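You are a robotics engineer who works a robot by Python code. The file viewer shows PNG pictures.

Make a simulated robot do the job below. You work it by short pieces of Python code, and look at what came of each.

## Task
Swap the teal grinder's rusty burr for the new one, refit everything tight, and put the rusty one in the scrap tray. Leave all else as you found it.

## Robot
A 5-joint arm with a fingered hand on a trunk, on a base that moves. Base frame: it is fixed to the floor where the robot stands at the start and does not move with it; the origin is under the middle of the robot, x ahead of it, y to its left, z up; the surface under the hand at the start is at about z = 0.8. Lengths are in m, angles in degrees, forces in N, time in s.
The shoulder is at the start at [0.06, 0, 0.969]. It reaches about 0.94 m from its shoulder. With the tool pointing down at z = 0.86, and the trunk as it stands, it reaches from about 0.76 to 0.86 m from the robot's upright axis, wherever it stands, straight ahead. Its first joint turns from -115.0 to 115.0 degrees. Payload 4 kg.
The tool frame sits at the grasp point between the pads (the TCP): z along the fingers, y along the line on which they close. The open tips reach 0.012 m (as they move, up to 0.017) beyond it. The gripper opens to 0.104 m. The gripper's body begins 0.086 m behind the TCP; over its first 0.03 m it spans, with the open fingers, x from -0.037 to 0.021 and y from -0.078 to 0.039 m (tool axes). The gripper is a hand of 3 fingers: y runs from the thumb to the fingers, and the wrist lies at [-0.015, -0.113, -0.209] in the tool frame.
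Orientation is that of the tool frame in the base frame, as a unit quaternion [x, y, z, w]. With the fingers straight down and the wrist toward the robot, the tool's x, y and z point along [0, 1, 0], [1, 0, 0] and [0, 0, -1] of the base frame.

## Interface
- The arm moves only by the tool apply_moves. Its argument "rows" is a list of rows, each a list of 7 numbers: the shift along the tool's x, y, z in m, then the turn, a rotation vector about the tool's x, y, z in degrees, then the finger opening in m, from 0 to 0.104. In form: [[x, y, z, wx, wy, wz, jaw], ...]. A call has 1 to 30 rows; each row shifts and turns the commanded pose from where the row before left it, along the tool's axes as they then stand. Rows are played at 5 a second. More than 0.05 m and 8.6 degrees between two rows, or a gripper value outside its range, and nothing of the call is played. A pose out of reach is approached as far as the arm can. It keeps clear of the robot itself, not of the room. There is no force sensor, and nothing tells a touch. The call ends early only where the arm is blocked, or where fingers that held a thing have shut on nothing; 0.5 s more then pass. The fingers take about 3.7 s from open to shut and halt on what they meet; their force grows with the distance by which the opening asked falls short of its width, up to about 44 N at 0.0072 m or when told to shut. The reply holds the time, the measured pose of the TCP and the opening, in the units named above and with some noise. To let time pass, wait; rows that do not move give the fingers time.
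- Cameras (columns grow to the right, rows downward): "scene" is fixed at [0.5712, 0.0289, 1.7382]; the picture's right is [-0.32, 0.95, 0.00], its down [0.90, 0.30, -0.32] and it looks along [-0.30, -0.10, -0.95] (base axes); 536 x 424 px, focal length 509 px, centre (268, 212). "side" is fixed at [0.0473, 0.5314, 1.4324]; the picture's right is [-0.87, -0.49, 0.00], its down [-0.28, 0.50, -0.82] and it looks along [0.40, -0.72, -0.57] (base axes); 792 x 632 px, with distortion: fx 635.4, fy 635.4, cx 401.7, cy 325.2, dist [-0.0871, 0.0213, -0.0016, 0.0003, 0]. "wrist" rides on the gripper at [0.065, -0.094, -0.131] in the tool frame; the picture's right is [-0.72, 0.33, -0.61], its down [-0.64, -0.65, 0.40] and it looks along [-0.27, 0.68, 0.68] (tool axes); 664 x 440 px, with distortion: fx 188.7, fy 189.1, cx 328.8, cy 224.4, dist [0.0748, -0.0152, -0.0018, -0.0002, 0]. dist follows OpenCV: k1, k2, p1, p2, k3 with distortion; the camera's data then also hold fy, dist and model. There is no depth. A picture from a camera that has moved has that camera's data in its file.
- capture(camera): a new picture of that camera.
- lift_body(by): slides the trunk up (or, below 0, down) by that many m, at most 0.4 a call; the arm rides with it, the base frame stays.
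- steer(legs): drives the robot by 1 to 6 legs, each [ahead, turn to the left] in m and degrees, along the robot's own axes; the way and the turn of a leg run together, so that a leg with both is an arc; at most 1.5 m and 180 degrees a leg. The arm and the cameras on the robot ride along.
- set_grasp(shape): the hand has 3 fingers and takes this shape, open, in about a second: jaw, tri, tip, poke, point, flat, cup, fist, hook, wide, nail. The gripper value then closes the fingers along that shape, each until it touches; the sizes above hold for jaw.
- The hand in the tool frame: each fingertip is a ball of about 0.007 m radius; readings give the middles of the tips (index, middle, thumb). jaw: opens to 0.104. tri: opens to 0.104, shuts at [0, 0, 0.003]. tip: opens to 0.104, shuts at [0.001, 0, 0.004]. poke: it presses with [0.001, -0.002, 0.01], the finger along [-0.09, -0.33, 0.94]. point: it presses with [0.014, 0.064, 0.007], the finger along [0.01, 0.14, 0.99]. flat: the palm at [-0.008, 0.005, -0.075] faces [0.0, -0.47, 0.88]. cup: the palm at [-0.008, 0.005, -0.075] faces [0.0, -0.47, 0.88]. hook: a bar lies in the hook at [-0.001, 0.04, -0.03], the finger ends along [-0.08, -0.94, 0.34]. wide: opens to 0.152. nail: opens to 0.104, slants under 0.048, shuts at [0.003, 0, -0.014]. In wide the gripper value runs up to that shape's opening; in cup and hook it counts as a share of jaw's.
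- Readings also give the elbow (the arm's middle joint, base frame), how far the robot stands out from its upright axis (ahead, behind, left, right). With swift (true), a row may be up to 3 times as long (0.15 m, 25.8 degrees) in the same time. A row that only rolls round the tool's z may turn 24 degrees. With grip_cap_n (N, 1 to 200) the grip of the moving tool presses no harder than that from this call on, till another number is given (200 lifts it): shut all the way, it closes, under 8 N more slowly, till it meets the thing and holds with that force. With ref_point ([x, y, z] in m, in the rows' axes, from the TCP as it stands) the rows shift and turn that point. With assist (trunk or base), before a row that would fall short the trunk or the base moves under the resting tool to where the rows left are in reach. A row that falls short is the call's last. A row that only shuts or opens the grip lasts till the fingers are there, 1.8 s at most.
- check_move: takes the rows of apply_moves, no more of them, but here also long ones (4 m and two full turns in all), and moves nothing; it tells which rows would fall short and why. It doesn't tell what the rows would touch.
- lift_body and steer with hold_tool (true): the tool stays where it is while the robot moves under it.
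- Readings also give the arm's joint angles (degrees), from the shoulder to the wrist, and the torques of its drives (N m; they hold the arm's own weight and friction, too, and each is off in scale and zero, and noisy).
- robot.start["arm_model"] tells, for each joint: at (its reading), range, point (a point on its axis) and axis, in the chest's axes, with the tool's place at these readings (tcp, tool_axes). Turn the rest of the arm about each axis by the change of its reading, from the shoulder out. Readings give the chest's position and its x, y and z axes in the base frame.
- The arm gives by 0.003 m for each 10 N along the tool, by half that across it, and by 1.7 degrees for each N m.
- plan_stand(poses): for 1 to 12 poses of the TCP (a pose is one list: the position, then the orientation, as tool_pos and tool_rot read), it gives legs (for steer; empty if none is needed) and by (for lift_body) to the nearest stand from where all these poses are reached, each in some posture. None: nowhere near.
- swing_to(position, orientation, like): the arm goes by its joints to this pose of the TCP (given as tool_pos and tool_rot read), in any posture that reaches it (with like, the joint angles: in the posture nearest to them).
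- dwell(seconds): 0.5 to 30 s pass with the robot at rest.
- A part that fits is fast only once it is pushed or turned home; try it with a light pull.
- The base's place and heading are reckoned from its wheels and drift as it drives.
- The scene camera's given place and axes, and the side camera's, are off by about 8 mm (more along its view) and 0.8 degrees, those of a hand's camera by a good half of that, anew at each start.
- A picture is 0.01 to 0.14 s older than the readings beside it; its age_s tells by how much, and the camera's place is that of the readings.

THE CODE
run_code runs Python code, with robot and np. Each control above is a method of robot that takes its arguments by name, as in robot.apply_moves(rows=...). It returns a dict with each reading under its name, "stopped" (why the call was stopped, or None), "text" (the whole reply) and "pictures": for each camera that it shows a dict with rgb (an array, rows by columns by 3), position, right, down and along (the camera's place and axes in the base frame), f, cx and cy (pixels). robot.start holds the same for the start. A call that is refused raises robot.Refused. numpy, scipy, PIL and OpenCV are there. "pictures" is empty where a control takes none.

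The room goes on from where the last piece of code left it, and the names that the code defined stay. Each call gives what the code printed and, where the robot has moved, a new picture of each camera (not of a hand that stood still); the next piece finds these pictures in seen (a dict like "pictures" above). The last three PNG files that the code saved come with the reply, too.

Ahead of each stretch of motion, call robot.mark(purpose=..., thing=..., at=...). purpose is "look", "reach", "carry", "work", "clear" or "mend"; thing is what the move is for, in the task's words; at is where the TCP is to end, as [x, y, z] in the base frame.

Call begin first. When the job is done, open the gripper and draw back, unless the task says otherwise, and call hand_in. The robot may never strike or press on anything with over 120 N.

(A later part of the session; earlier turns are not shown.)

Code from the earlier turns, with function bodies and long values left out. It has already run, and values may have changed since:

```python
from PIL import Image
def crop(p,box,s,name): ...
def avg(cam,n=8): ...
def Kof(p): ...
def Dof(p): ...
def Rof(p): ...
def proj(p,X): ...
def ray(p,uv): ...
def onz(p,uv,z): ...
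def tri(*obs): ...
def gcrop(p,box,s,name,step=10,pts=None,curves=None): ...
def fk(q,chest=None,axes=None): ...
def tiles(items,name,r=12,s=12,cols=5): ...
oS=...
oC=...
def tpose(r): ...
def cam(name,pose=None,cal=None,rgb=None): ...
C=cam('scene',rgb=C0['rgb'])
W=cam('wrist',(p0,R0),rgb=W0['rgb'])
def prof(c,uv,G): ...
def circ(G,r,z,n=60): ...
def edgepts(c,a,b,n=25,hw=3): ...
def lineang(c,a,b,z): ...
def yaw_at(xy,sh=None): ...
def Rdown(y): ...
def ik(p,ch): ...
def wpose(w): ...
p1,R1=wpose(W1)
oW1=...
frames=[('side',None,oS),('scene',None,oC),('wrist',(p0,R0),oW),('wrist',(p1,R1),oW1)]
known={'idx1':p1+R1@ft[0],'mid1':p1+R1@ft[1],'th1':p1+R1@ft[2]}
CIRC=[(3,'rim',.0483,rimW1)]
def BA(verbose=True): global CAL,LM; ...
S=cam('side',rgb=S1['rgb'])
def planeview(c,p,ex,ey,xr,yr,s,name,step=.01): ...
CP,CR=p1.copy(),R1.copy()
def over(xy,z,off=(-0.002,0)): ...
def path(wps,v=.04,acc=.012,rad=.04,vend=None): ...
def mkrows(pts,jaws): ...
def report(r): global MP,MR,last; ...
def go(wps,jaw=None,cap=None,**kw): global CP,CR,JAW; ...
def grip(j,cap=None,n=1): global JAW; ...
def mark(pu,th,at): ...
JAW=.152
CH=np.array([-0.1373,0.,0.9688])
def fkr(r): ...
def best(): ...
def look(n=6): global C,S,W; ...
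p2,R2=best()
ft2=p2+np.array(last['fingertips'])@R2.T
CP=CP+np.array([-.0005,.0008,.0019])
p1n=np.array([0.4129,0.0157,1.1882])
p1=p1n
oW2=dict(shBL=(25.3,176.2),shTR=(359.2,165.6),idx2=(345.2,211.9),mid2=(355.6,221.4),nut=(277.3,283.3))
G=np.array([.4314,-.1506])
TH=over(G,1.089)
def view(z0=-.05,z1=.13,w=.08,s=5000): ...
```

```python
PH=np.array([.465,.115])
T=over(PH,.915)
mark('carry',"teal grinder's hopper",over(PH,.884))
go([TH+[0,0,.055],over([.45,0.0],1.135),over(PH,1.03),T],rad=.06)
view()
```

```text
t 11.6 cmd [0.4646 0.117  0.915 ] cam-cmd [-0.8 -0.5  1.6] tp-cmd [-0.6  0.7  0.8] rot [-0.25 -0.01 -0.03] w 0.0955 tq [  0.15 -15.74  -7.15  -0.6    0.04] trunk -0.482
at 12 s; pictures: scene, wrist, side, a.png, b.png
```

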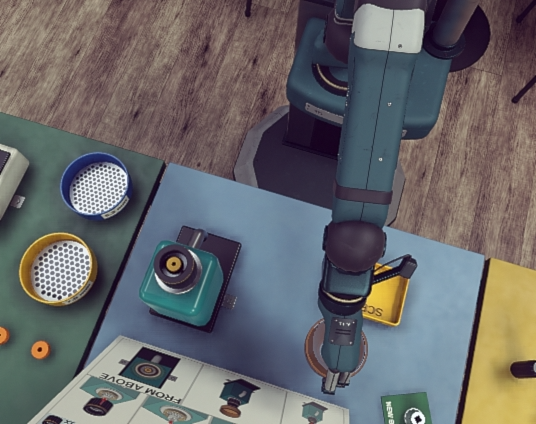

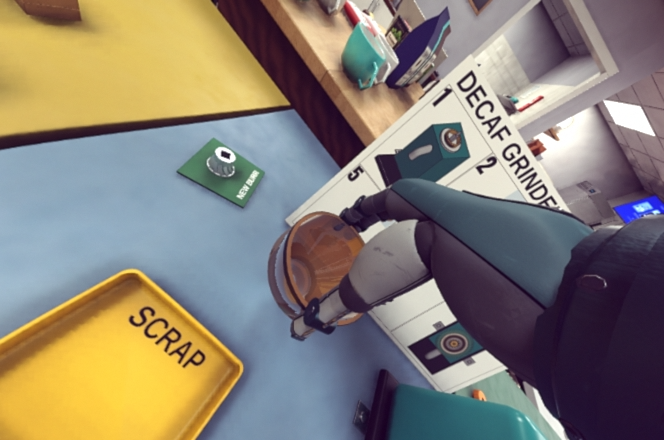

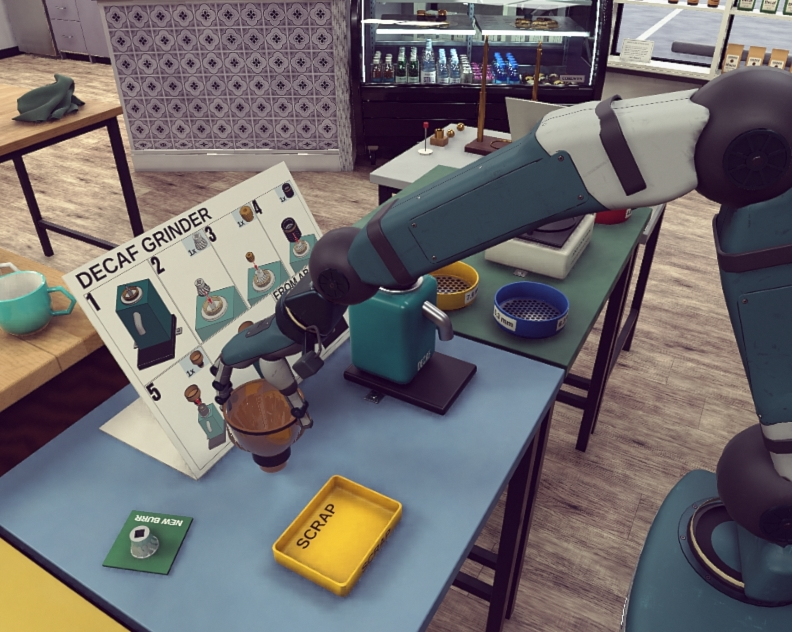

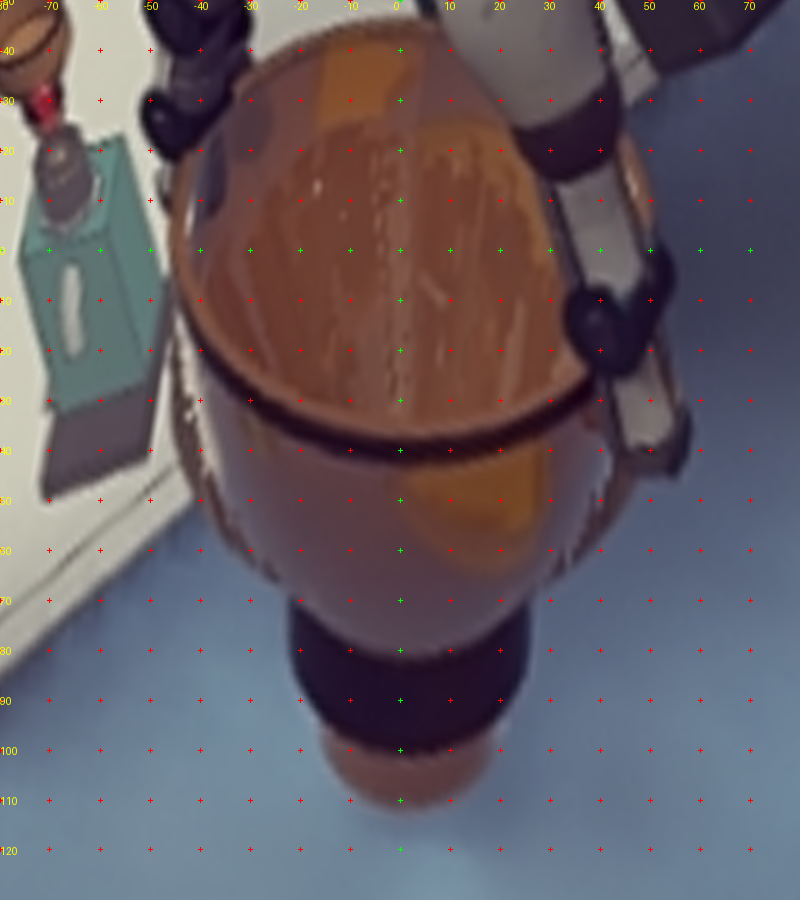

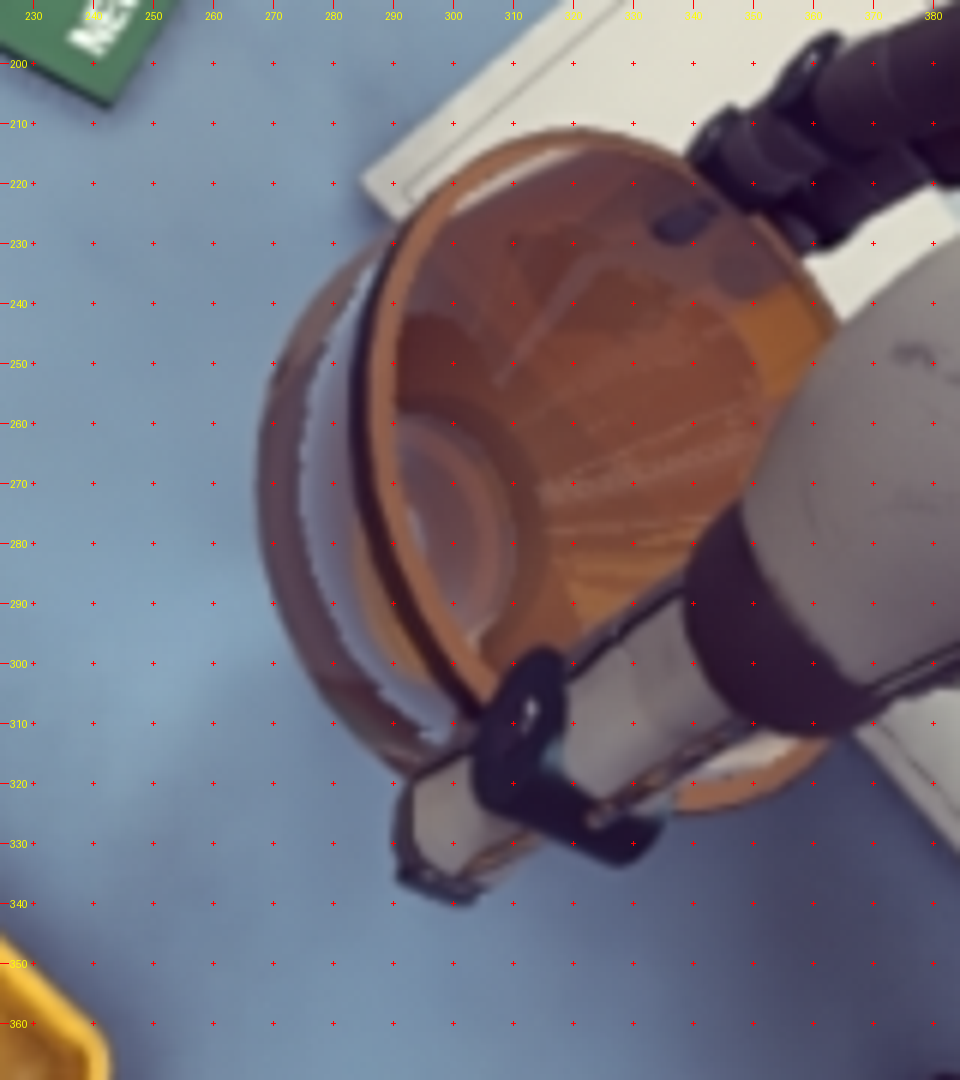

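```python
p3,R3=best();W3=W;print(last['fingertips'])
tiles([(k,W,proj(W,LM[k])[0]) for k in ('shBL','shTL','shBR','cardA','cardB','cardC','cardD','burr','or1')]+[('col',C,(174,264))],'b.png')
ax=p3+R3@[-.002,0,0];dz=p3[2]-1.089
gcrop(S,(210,365,325,485),9,'a.png',curves=[proj(S,circ(ax,r_,z+dz)) for r_,z in [(.0487,1.0984),(.024,1.0165),(.017,1.0)]])
gcrop(C,(140,235,215,305),12,'c.png')
```

```text
[[0.0067, 0.049, 0.0043], [-0.011, 0.0499, 0.004], [-0.0003, -0.0544, 0.0034]]
at 12 s; pictures: b.png, a.png, c.png
```

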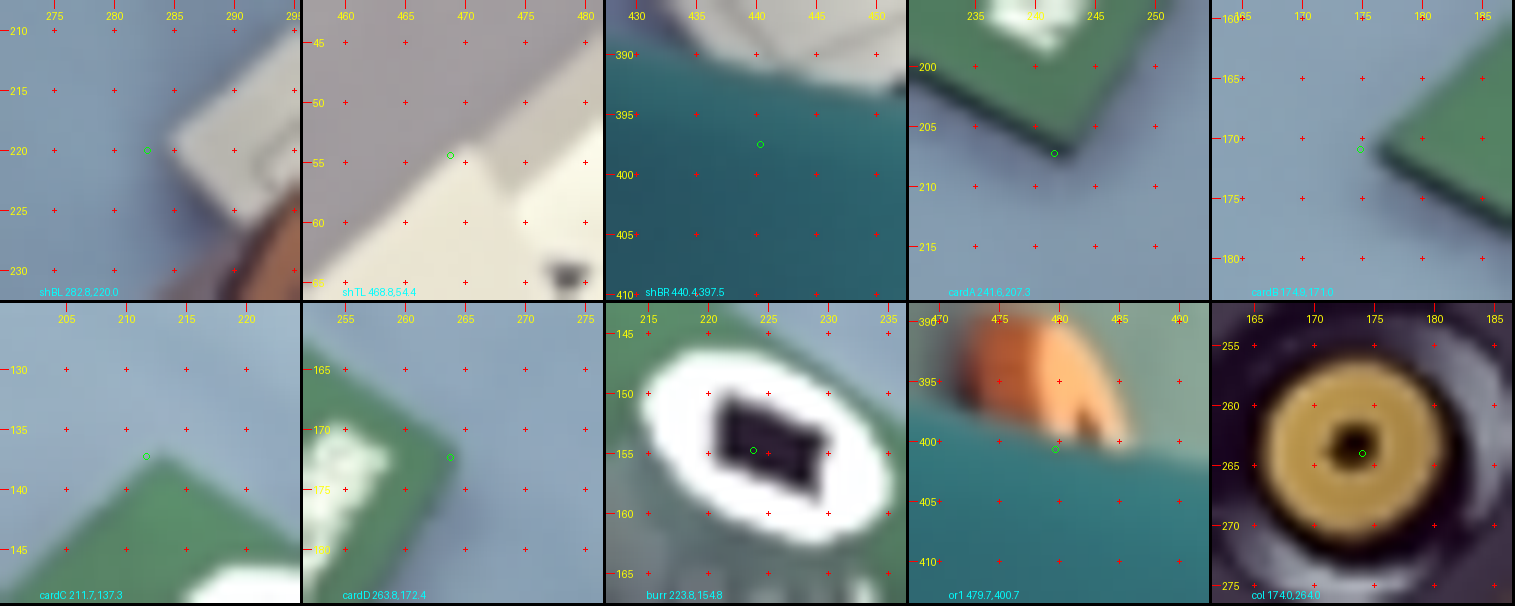

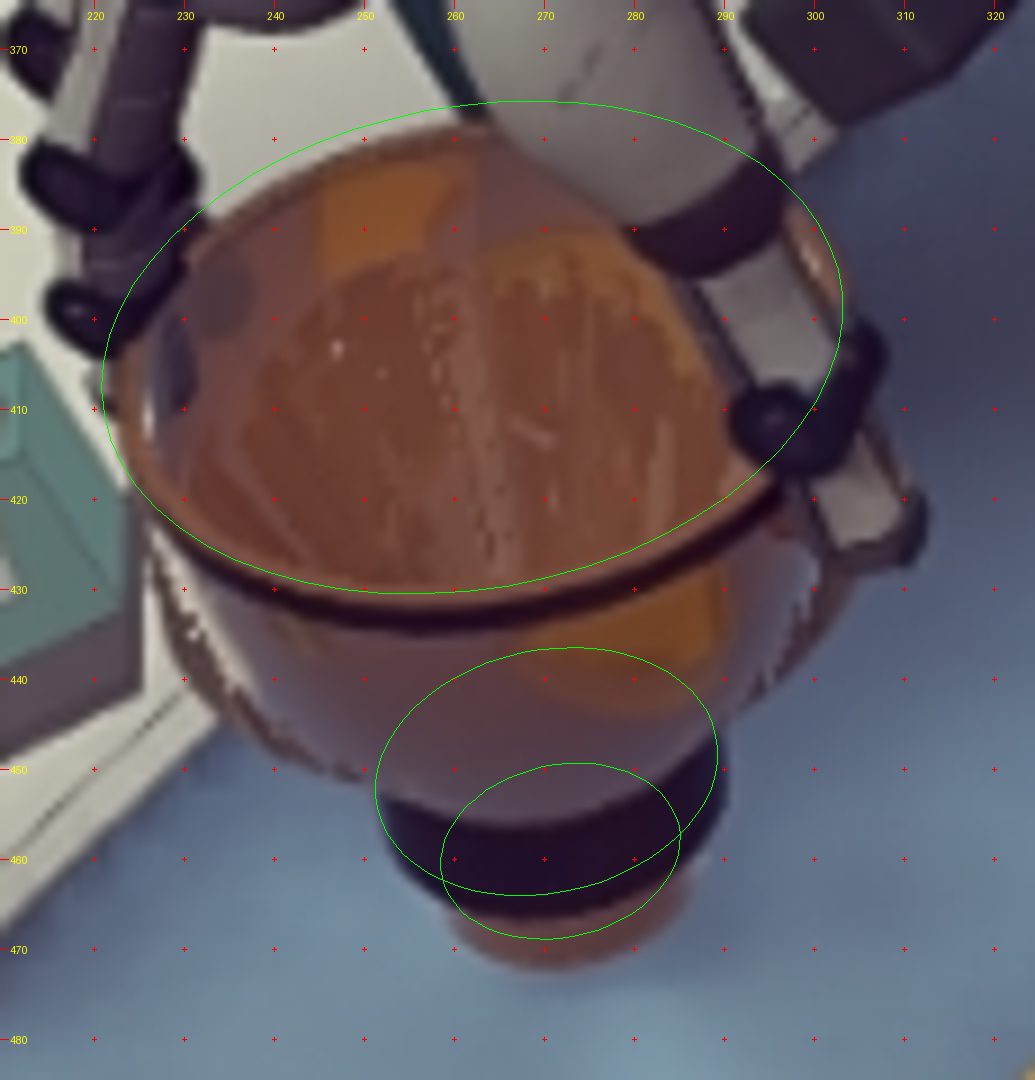

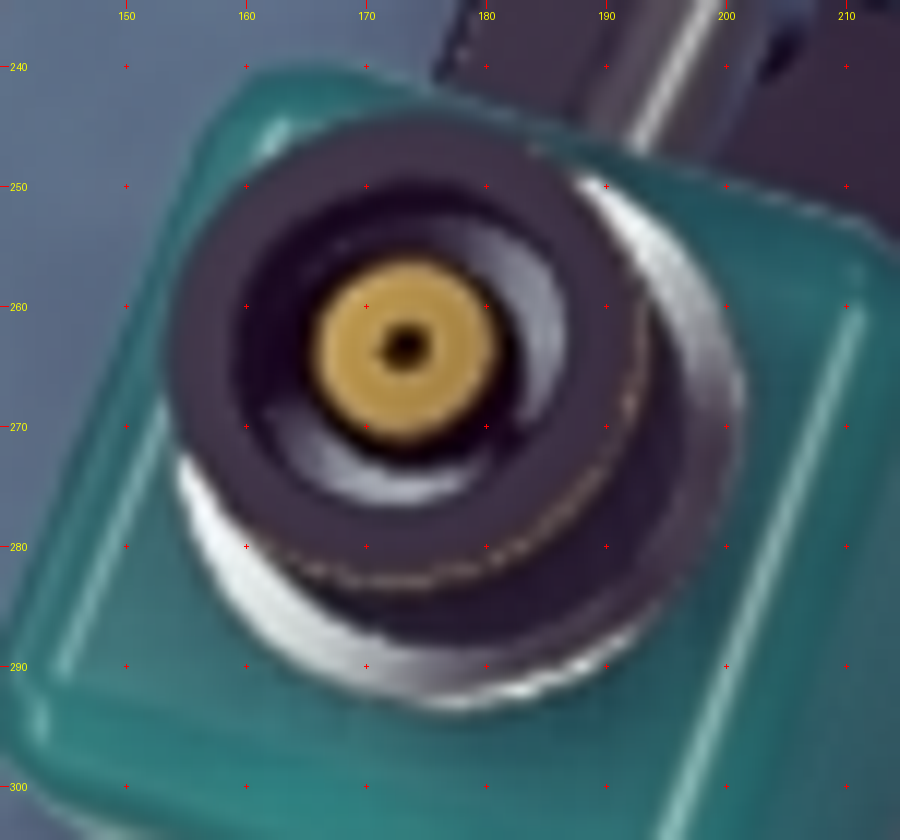

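```python
oW3=dict(shBL=(284.2,219.2),shTL=(470.2,53),cardA=(242.8,206.7),cardB=(176.2,170.3),cardC=(212.7,136.7),cardD=(264.9,171.8),burr=(225.1,154.4),or1=(482.2,399.5))
frames.append(('wrist',(p3,R3),oW3))
known['rim3']=np.r_[ax[:2],1.0984+dz];oS['rim3']=tuple(proj(S,known['rim3'])[0]+[1.3,1.7])
BA()
S=cam('side',rgb=S['rgb'])
gcrop(S,(210,365,325,485),9,'a.png',curves=[proj(S,circ(ax,r_,z+dz)) for r_,z in [(.0482,1.0984),(.024,1.0165),(.0168,.9985)]])
Wc=cam('wrist',(p3,R3))
s=np.array([onz(Wc,uv,LM['burr'][2]) for uv in [(220.8,149.4),(230.2,153.1),(229.2,159.2),(220.2,155.8)]]);e=np.roll(s,-1,0)-s;print(np.linalg.norm(e,axis=1),np.degrees(np.arctan2(e[:,1],e[:,0]))%90)
```

```text
side [ 0.  0. -0. -0. -0.  0.] {'idx1': (-0.6, 0.2), 'th2': (0.8, 1.1), 'rim3': (-0.7, -0.6)}
scene [-0. -0. -0.  0.  0. -0.] {'th2': (-0.2, -0.5)}
wrist [-0.0026  0.0002  0.0002 -0.0001  0.0001  0.0003] {}
wrist [ 0.0005 -0.0001 -0.     -0.0002 -0.0003 -0.0001] {'idx1': (-0.2, -0.8), 'mid1': (-0.5, 0.9)}
wrist [-0.0002  0.0002 -0.0001  0.0002  0.0002  0.0003] {'idx2': (0.5, -0.2)}
wrist [-0.0001 -0.     -0.0002  0.0001  0.0001 -0.0002] {}
circ [-1.2 -0.9 -1.   0.4  0.5  1.1  1.7  0.5 -0.4 -0.4 -0.2 -0.   0.1  0.
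  0.3  0.7]
circ [-0.1  1.1  2.1  2.1  1.  -0.3 -0.4 -0.7 -0.3 -0.7 -0.1  0.8  1.1  1.2
  0.7]
{'side': array([ 0.0039, -0.0011,  0.0046,  0.0015, -0.0001,  0.0027]), 'scene': array([ 0.0045, -0.0177,  0.0085, -0.0027, -0.0126, -0.0183]), 'wrist': array([-0.0029, -0.0016, -0.0002,  0.0052, -0.0003,  0.0071])}
burr [0.5248 0.284  0.829 ] [0.0013 0.0008 0.0014]
cardA [0.5075 0.2232 0.8026] [0.0012 0.0008 0.0014]
cardB [0.4771 0.2959 0.8024] [0.0013 0.0008 0.0014]
cardC [0.5501 0.3267 0.8024] [0.0015 0.0009 0.0014]
cardD [0.5808 0.2534 0.8026] [0.0014 0.0009 0.0014]
gtab [ 0.2022 -0.2986  0.7965] [0.0013 0.0018 0.0019]
nut [ 0.4316 -0.1498  1.0125] [0.0007 0.0009 0.0018]
or1 [ 0.6124 -0.3672  0.8132] [0.0015 0.0019 0.0017]
rim [ 0.4312 -0.1502  1.0986] [0.0006 0.0007 0.0008]
shBL [0.5446 0.1753 0.8031] [0.0012 0.0008 0.0014]
shBR [ 0.5469 -0.2462  0.8031] [0.0013 0.0015 0.0015]
shTL [0.6953 0.1763 1.0647] [0.0014 0.0009 0.0009]
shTR [ 0.6959 -0.2426  1.0656] [0.0029 0.0024 0.0019]
tab1 [ 0.2026 -0.2848  0.7999] [0.0013 0.0017 0.0016]
[0.0106 0.0106 0.01   0.0105] [43.2519 41.8186 42.8909 45.2929]
at 12 s; pictures: a.png
```

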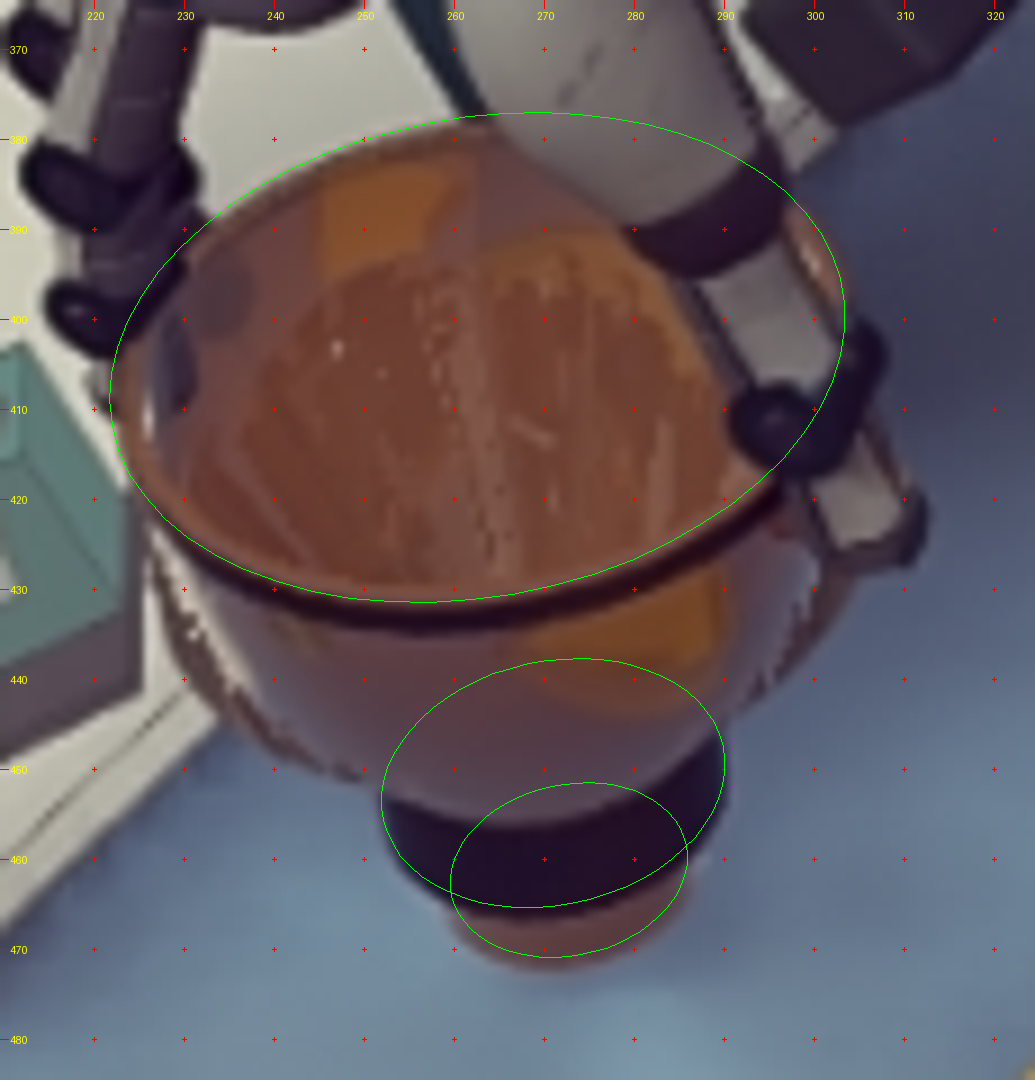

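```python
THP=over(PH,.8905)
mark('carry',"teal grinder's hopper",THP)
go([THP],v=.012,vend=.003);print(fkr(last)[0]-CP);view()
```

```text
t 12.9 cmd [0.4646 0.117  0.8905] cam-cmd [0.5 0.2 0.6] tp-cmd [-0.   0.3  0.7] rot [-0.19 -0.02  0.03] w 0.0955 tq [ -0.09 -14.62  -6.62  -0.31   0.02] trunk -0.482 
[ 0.001  -0.      0.0002]
at 13 s; pictures: scene, wrist, side, a.png, b.png
```

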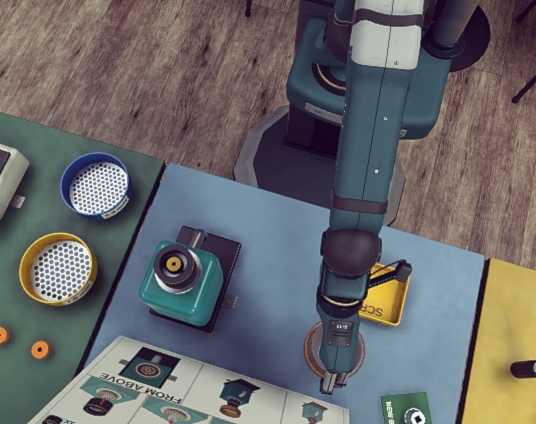

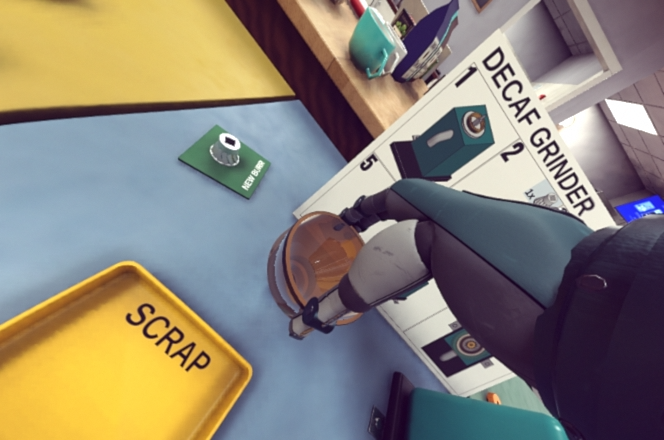

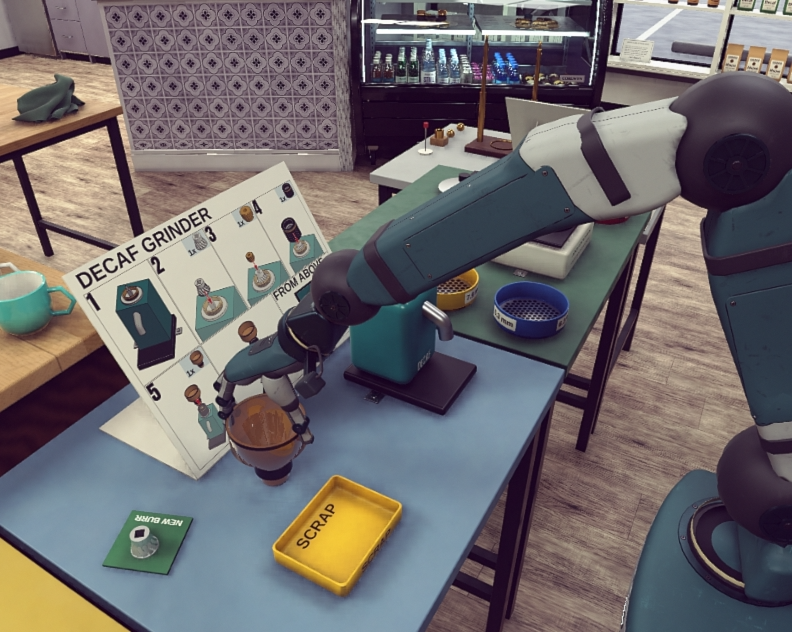

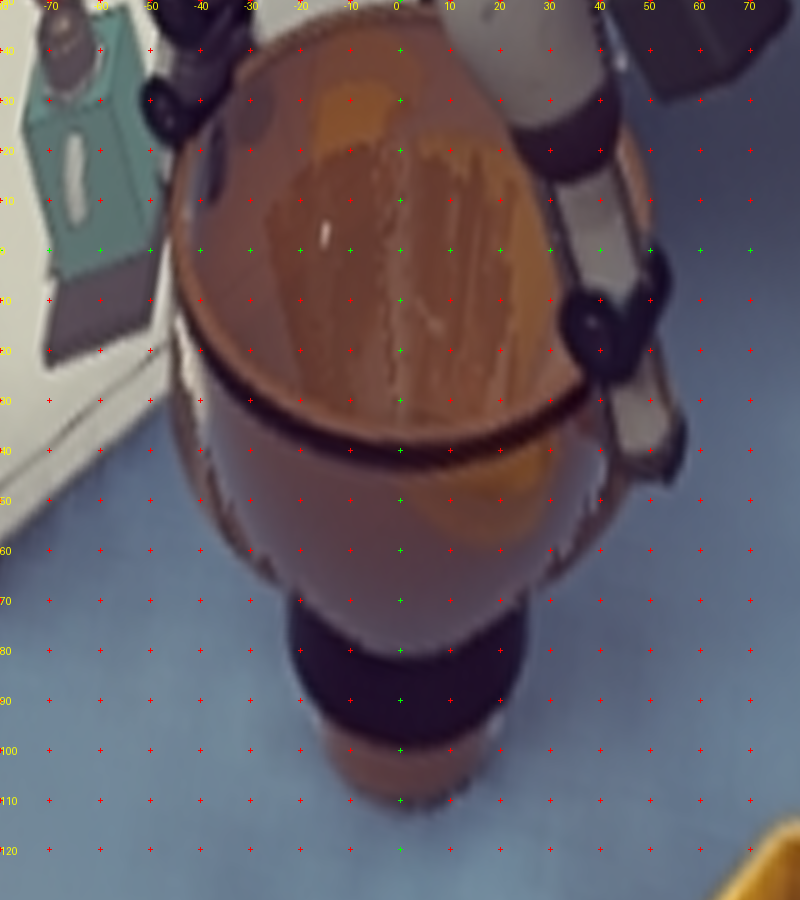

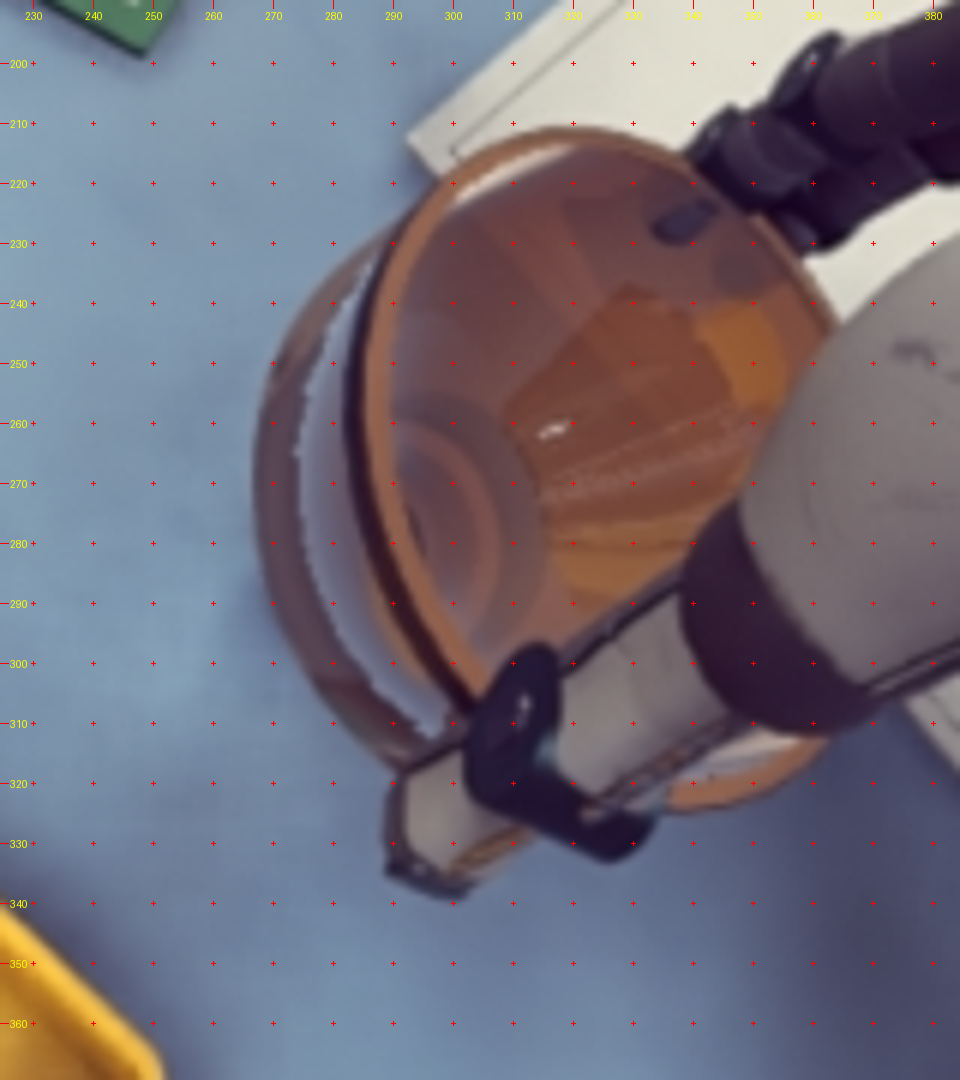

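```python
mark('clear',"teal grinder's hopper",THP+[0,0,.05])
grip(.118);view();WHP=W
T=over(G,1.04)
mark('reach',"teal grinder's collar",T)
def go(wps,jaw=None,cap=None,jfrom=0,**kw):
    global CP,CR,JAW
    pts=path(wps,**kw);j=JAW if jaw is None else jaw
    rows,p,R=mkrows(pts,[JAW if i<jfrom else j for i in range(len(pts))]);assert len(rows)<=30,len(rows)
    t=robot.check_move(rows=rows)['text'];assert 'every row' in t,t
    r=robot.apply_moves(rows=rows,**({'grip_cap_n':cap} if cap else {}));CP,CR,JAW=p,R,j;report(r);print('  fk-cmd',np.round((fkr(r)[0]-CP)*1000,1),r['fingertips']);return r
go([over(PH,1.0),over([.45,-.02],1.075),over(G,1.075),T],jaw=.08,jfrom=5,rad=.06)
view(z0=-.04,z1=.09,w=.06,s=7000)
gcrop(W,(225,190,385,370),6,'b.png',curves=[proj(W,circ(G,.028,1.0165)),proj(W,circ(G,.0105,1.0125)),proj(W,circ(G,.036,.97))])
```

```text
t 14.3 cmd [0.4646 0.117  0.8905] cam-cmd [0.5 0.1 0.2] tp-cmd [-0.1  0.3  0.3] rot [-0.15 -0.02  0.02] w 0.1169 tq [  0.03 -15.12  -6.77  -0.48   0.03] trunk -0.482 
[[0.0064, 0.0659, -0.0011], [-0.0123, 0.0666, 0.0002], [0.001, -0.0653, -0.0026]]
t 17.5 cmd [ 0.432  -0.1487  1.04  ] cam-cmd [ 0.  -1.2  1.2] tp-cmd [-0.4  0.8 -0.4] rot [ 0.19 -0.1  -0.24] w 0.08 tq [  0.19 -12.83  -7.55  -0.53  -0.01] trunk -0.482 
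  fk-cmd [ 0.7  0.7 -0.1] [[0.0059, 0.0475, 0.0037], [-0.0109, 0.0469, 0.0037], [-0.0006, -0.0474, 0.003]]
at 18 s; pictures: scene, wrist, side, a.png, b.png
```

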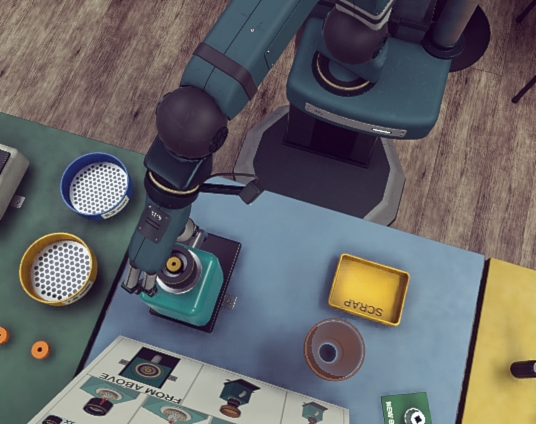

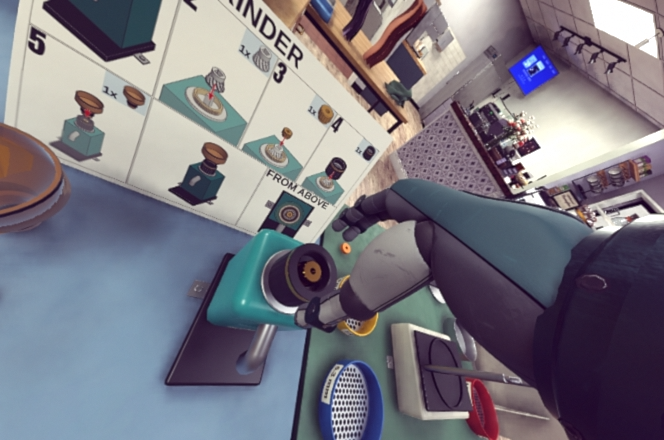

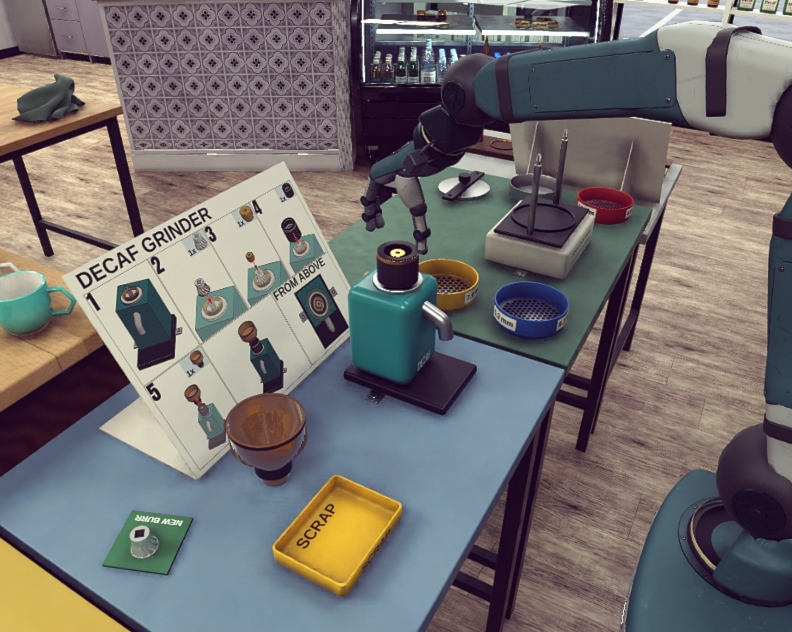

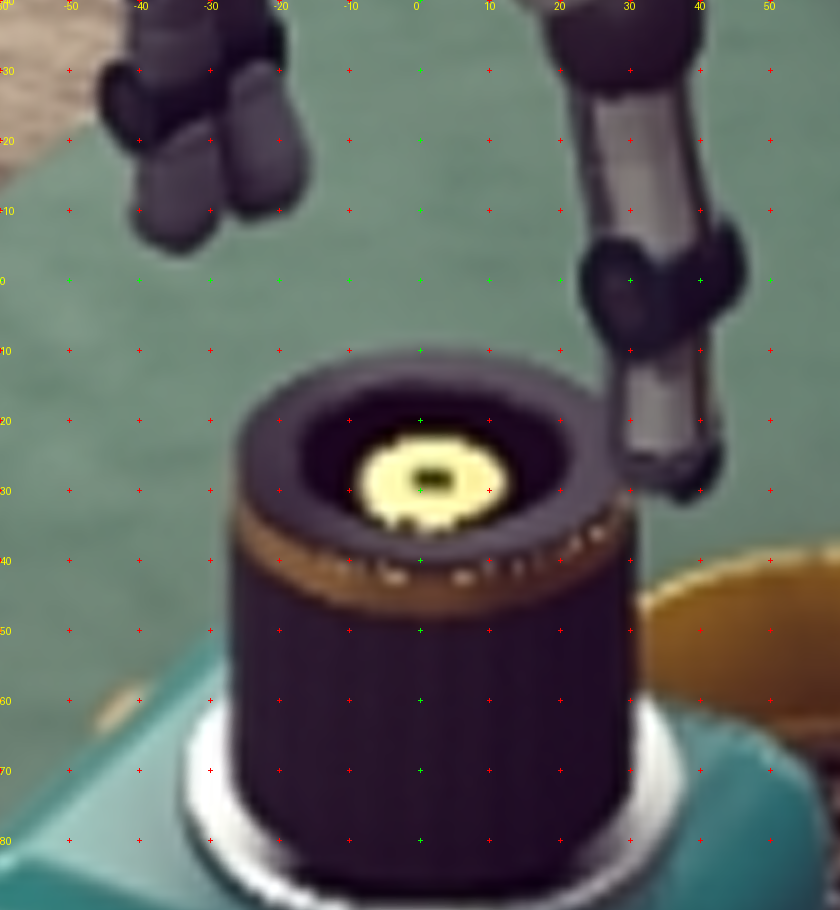

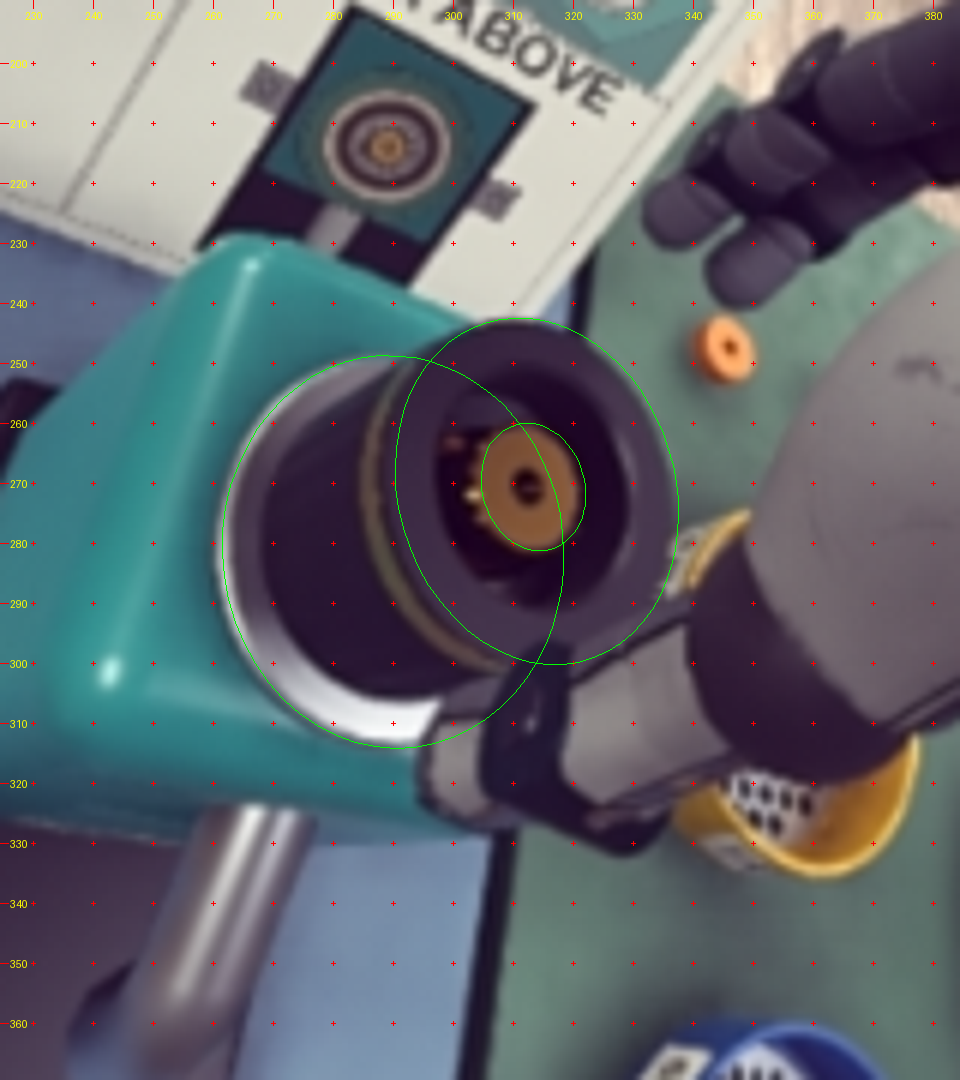

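```python
p4,R4=best();frames.append(('wrist',(p4,R4),dict(nut=(312.3,270.6),or1=(346.1,247.4))));S4,C4,W4=S,C,W
TC=over(G,1.004)
mark('reach',"teal grinder's collar",TC)
go([TC]);grip(.045,cap=35,n=2);look();SC0,WC0=S,W
mark('work',"teal grinder's collar",TC+[0,0,.009])
go([TC+[0,0,.009]],v=.003)
view(z0=-.04,z1=.07,w=.06,s=7000)
```

```text
t 18.8 cmd [ 0.432  -0.1487  1.004 ] cam-cmd [-0.7 -0.3  1.3] tp-cmd [ 0.4 -0.7  0.9] rot [ 0.02 -0.17 -0.33] w 0.08 tq [ -0.08 -11.88  -7.01  -0.52   0.02] trunk -0.482 
  fk-cmd [-0.6  0.1 -0.4] [[0.0059, 0.0475, 0.0037], [-0.0109, 0.0469, 0.0037], [-0.0006, -0.0474, 0.003]]
t 20.3 cmd [ 0.432  -0.1487  1.004 ] cam-cmd [-0.7 -1.   0. ] tp-cmd [-1.2 -0.3 -0.1] rot [ 0.09 -0.17 -0.29] w 0.0438 tq [ -0.17 -12.51  -7.54  -0.36   0.  ] trunk -0.482 
[[0.0056, 0.0315, 0.0036], [-0.0111, 0.0312, 0.0041], [0.0002, -0.0343, 0.0034]]
t 21.6 cmd [ 0.432  -0.1487  1.013 ] cam-cmd [ 0.3 -2.8 -4.2] tp-cmd [ 0.3 -1.2 -5. ] rot [-0.16 -0.01 -0.06] w 0.0456 tq [  0.06 -18.91 -12.66  -1.57   0.12] trunk -0.482 
  fk-cmd [-0.3 -0.9 -4.6] [[0.0053, 0.031, 0.004], [-0.0115, 0.0294, 0.0038], [-0.0007, -0.035, 0.0031]]
at 22 s; pictures: scene, wrist, side, a.png, b.png
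```

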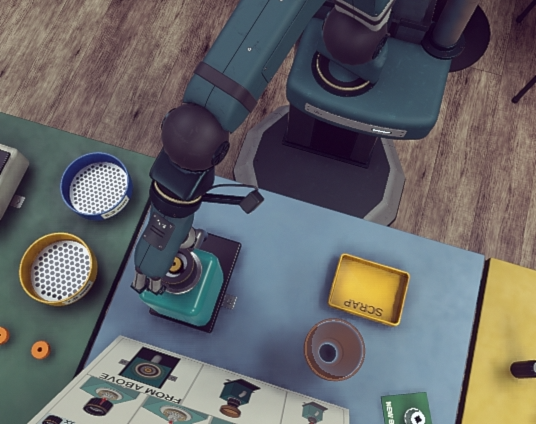

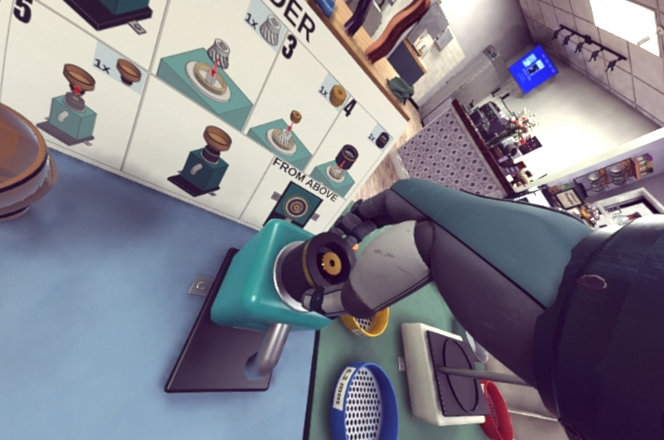

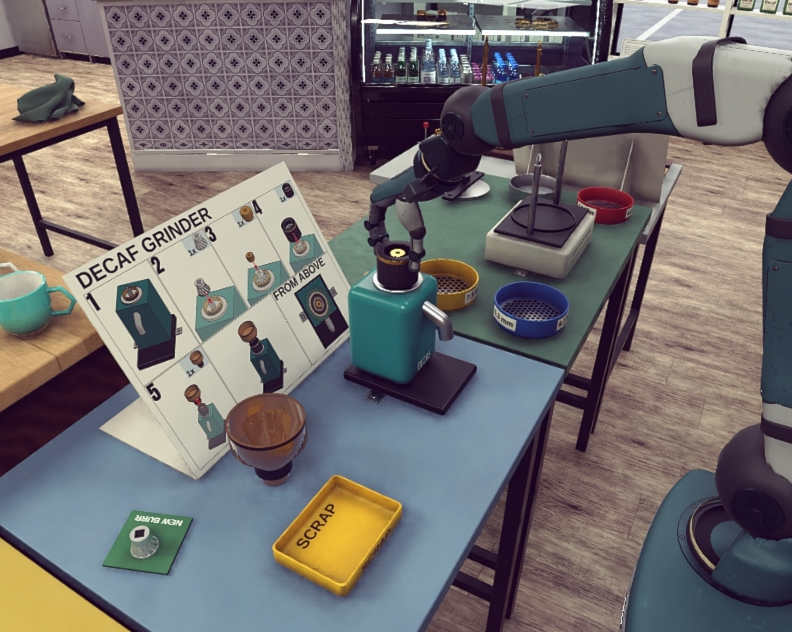

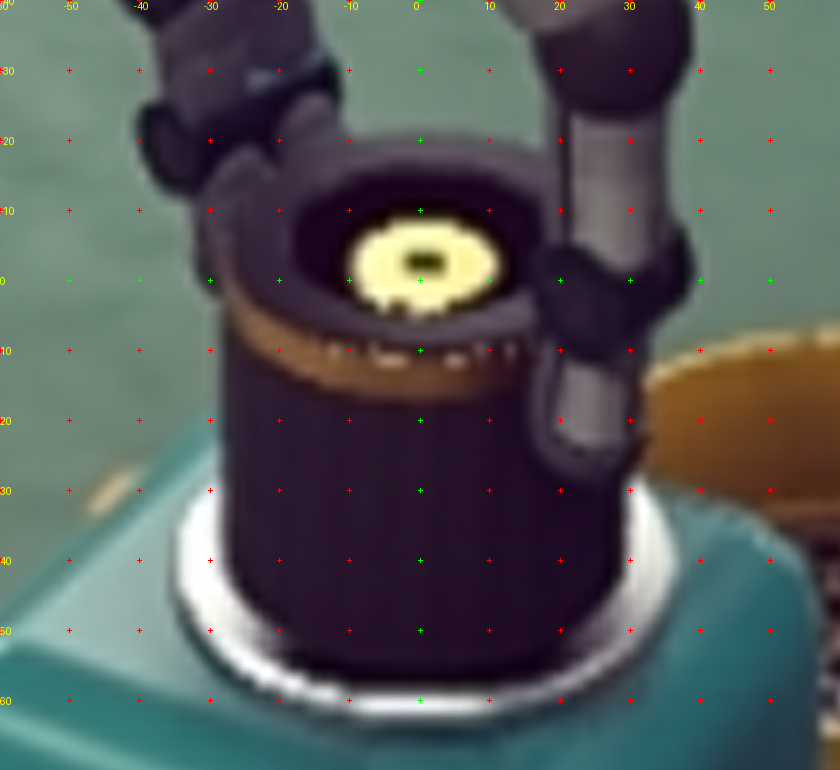

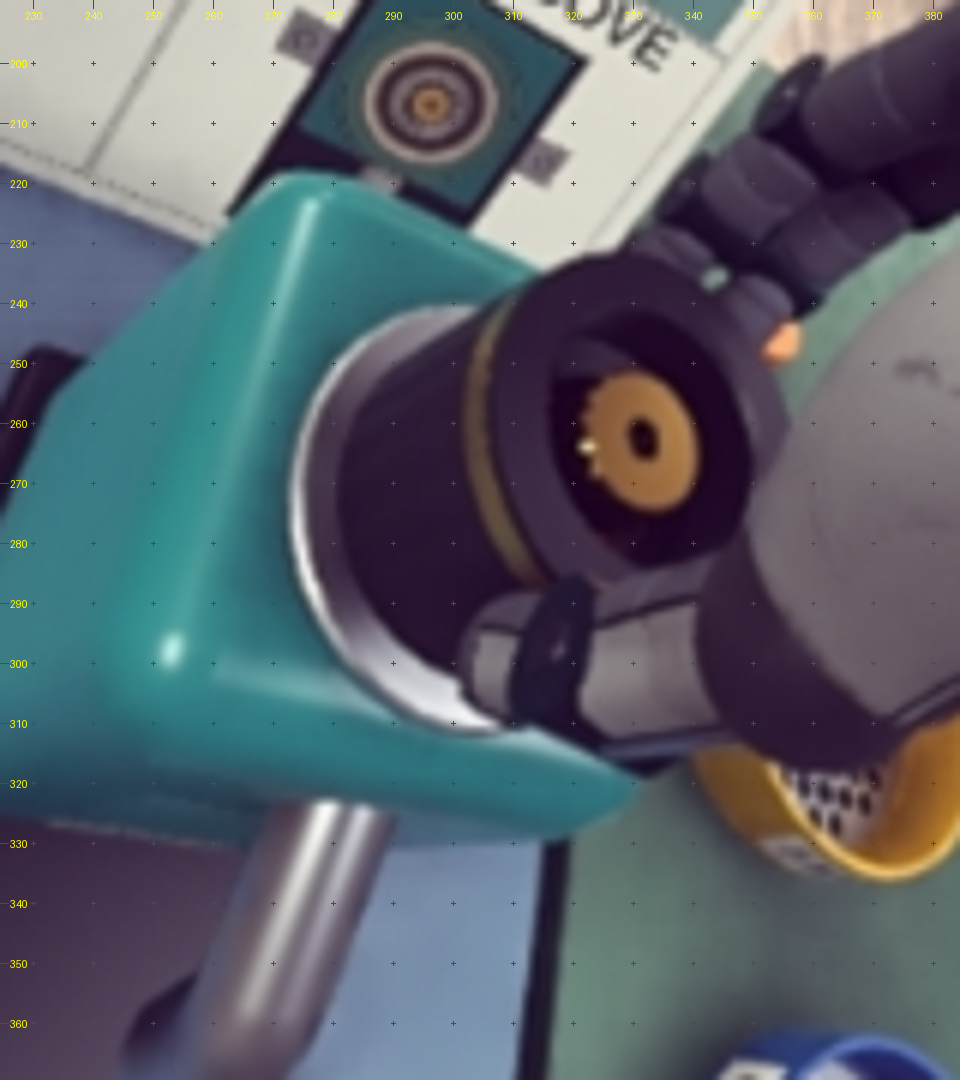

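```python
BA(False);look(12)
o=LM['shTL'];ex=LM['shTR']-o;ex/=np.linalg.norm(ex);ey=LM['shBL']-o;ey-=ex*(ey@ex);ey/=np.linalg.norm(ey)
W4c=cam('wrist',(p4,R4),rgb=W4['rgb'])
ims=[planeview(c,o,ex,ey,(0.02,.42),(.02,.17),3900,None,step=0) for c in (W,S,C)]
out=Image.new('RGB',(ims[0].width,ims[0].height*3))
for i,im in enumerate(ims): out.paste(im,(0,i*im.height))
out.save('a.png')
gcrop(WC0,(225,190,385,370),6,'b.png')
```

```text
at 22 s; pictures: a.png, b.png
```

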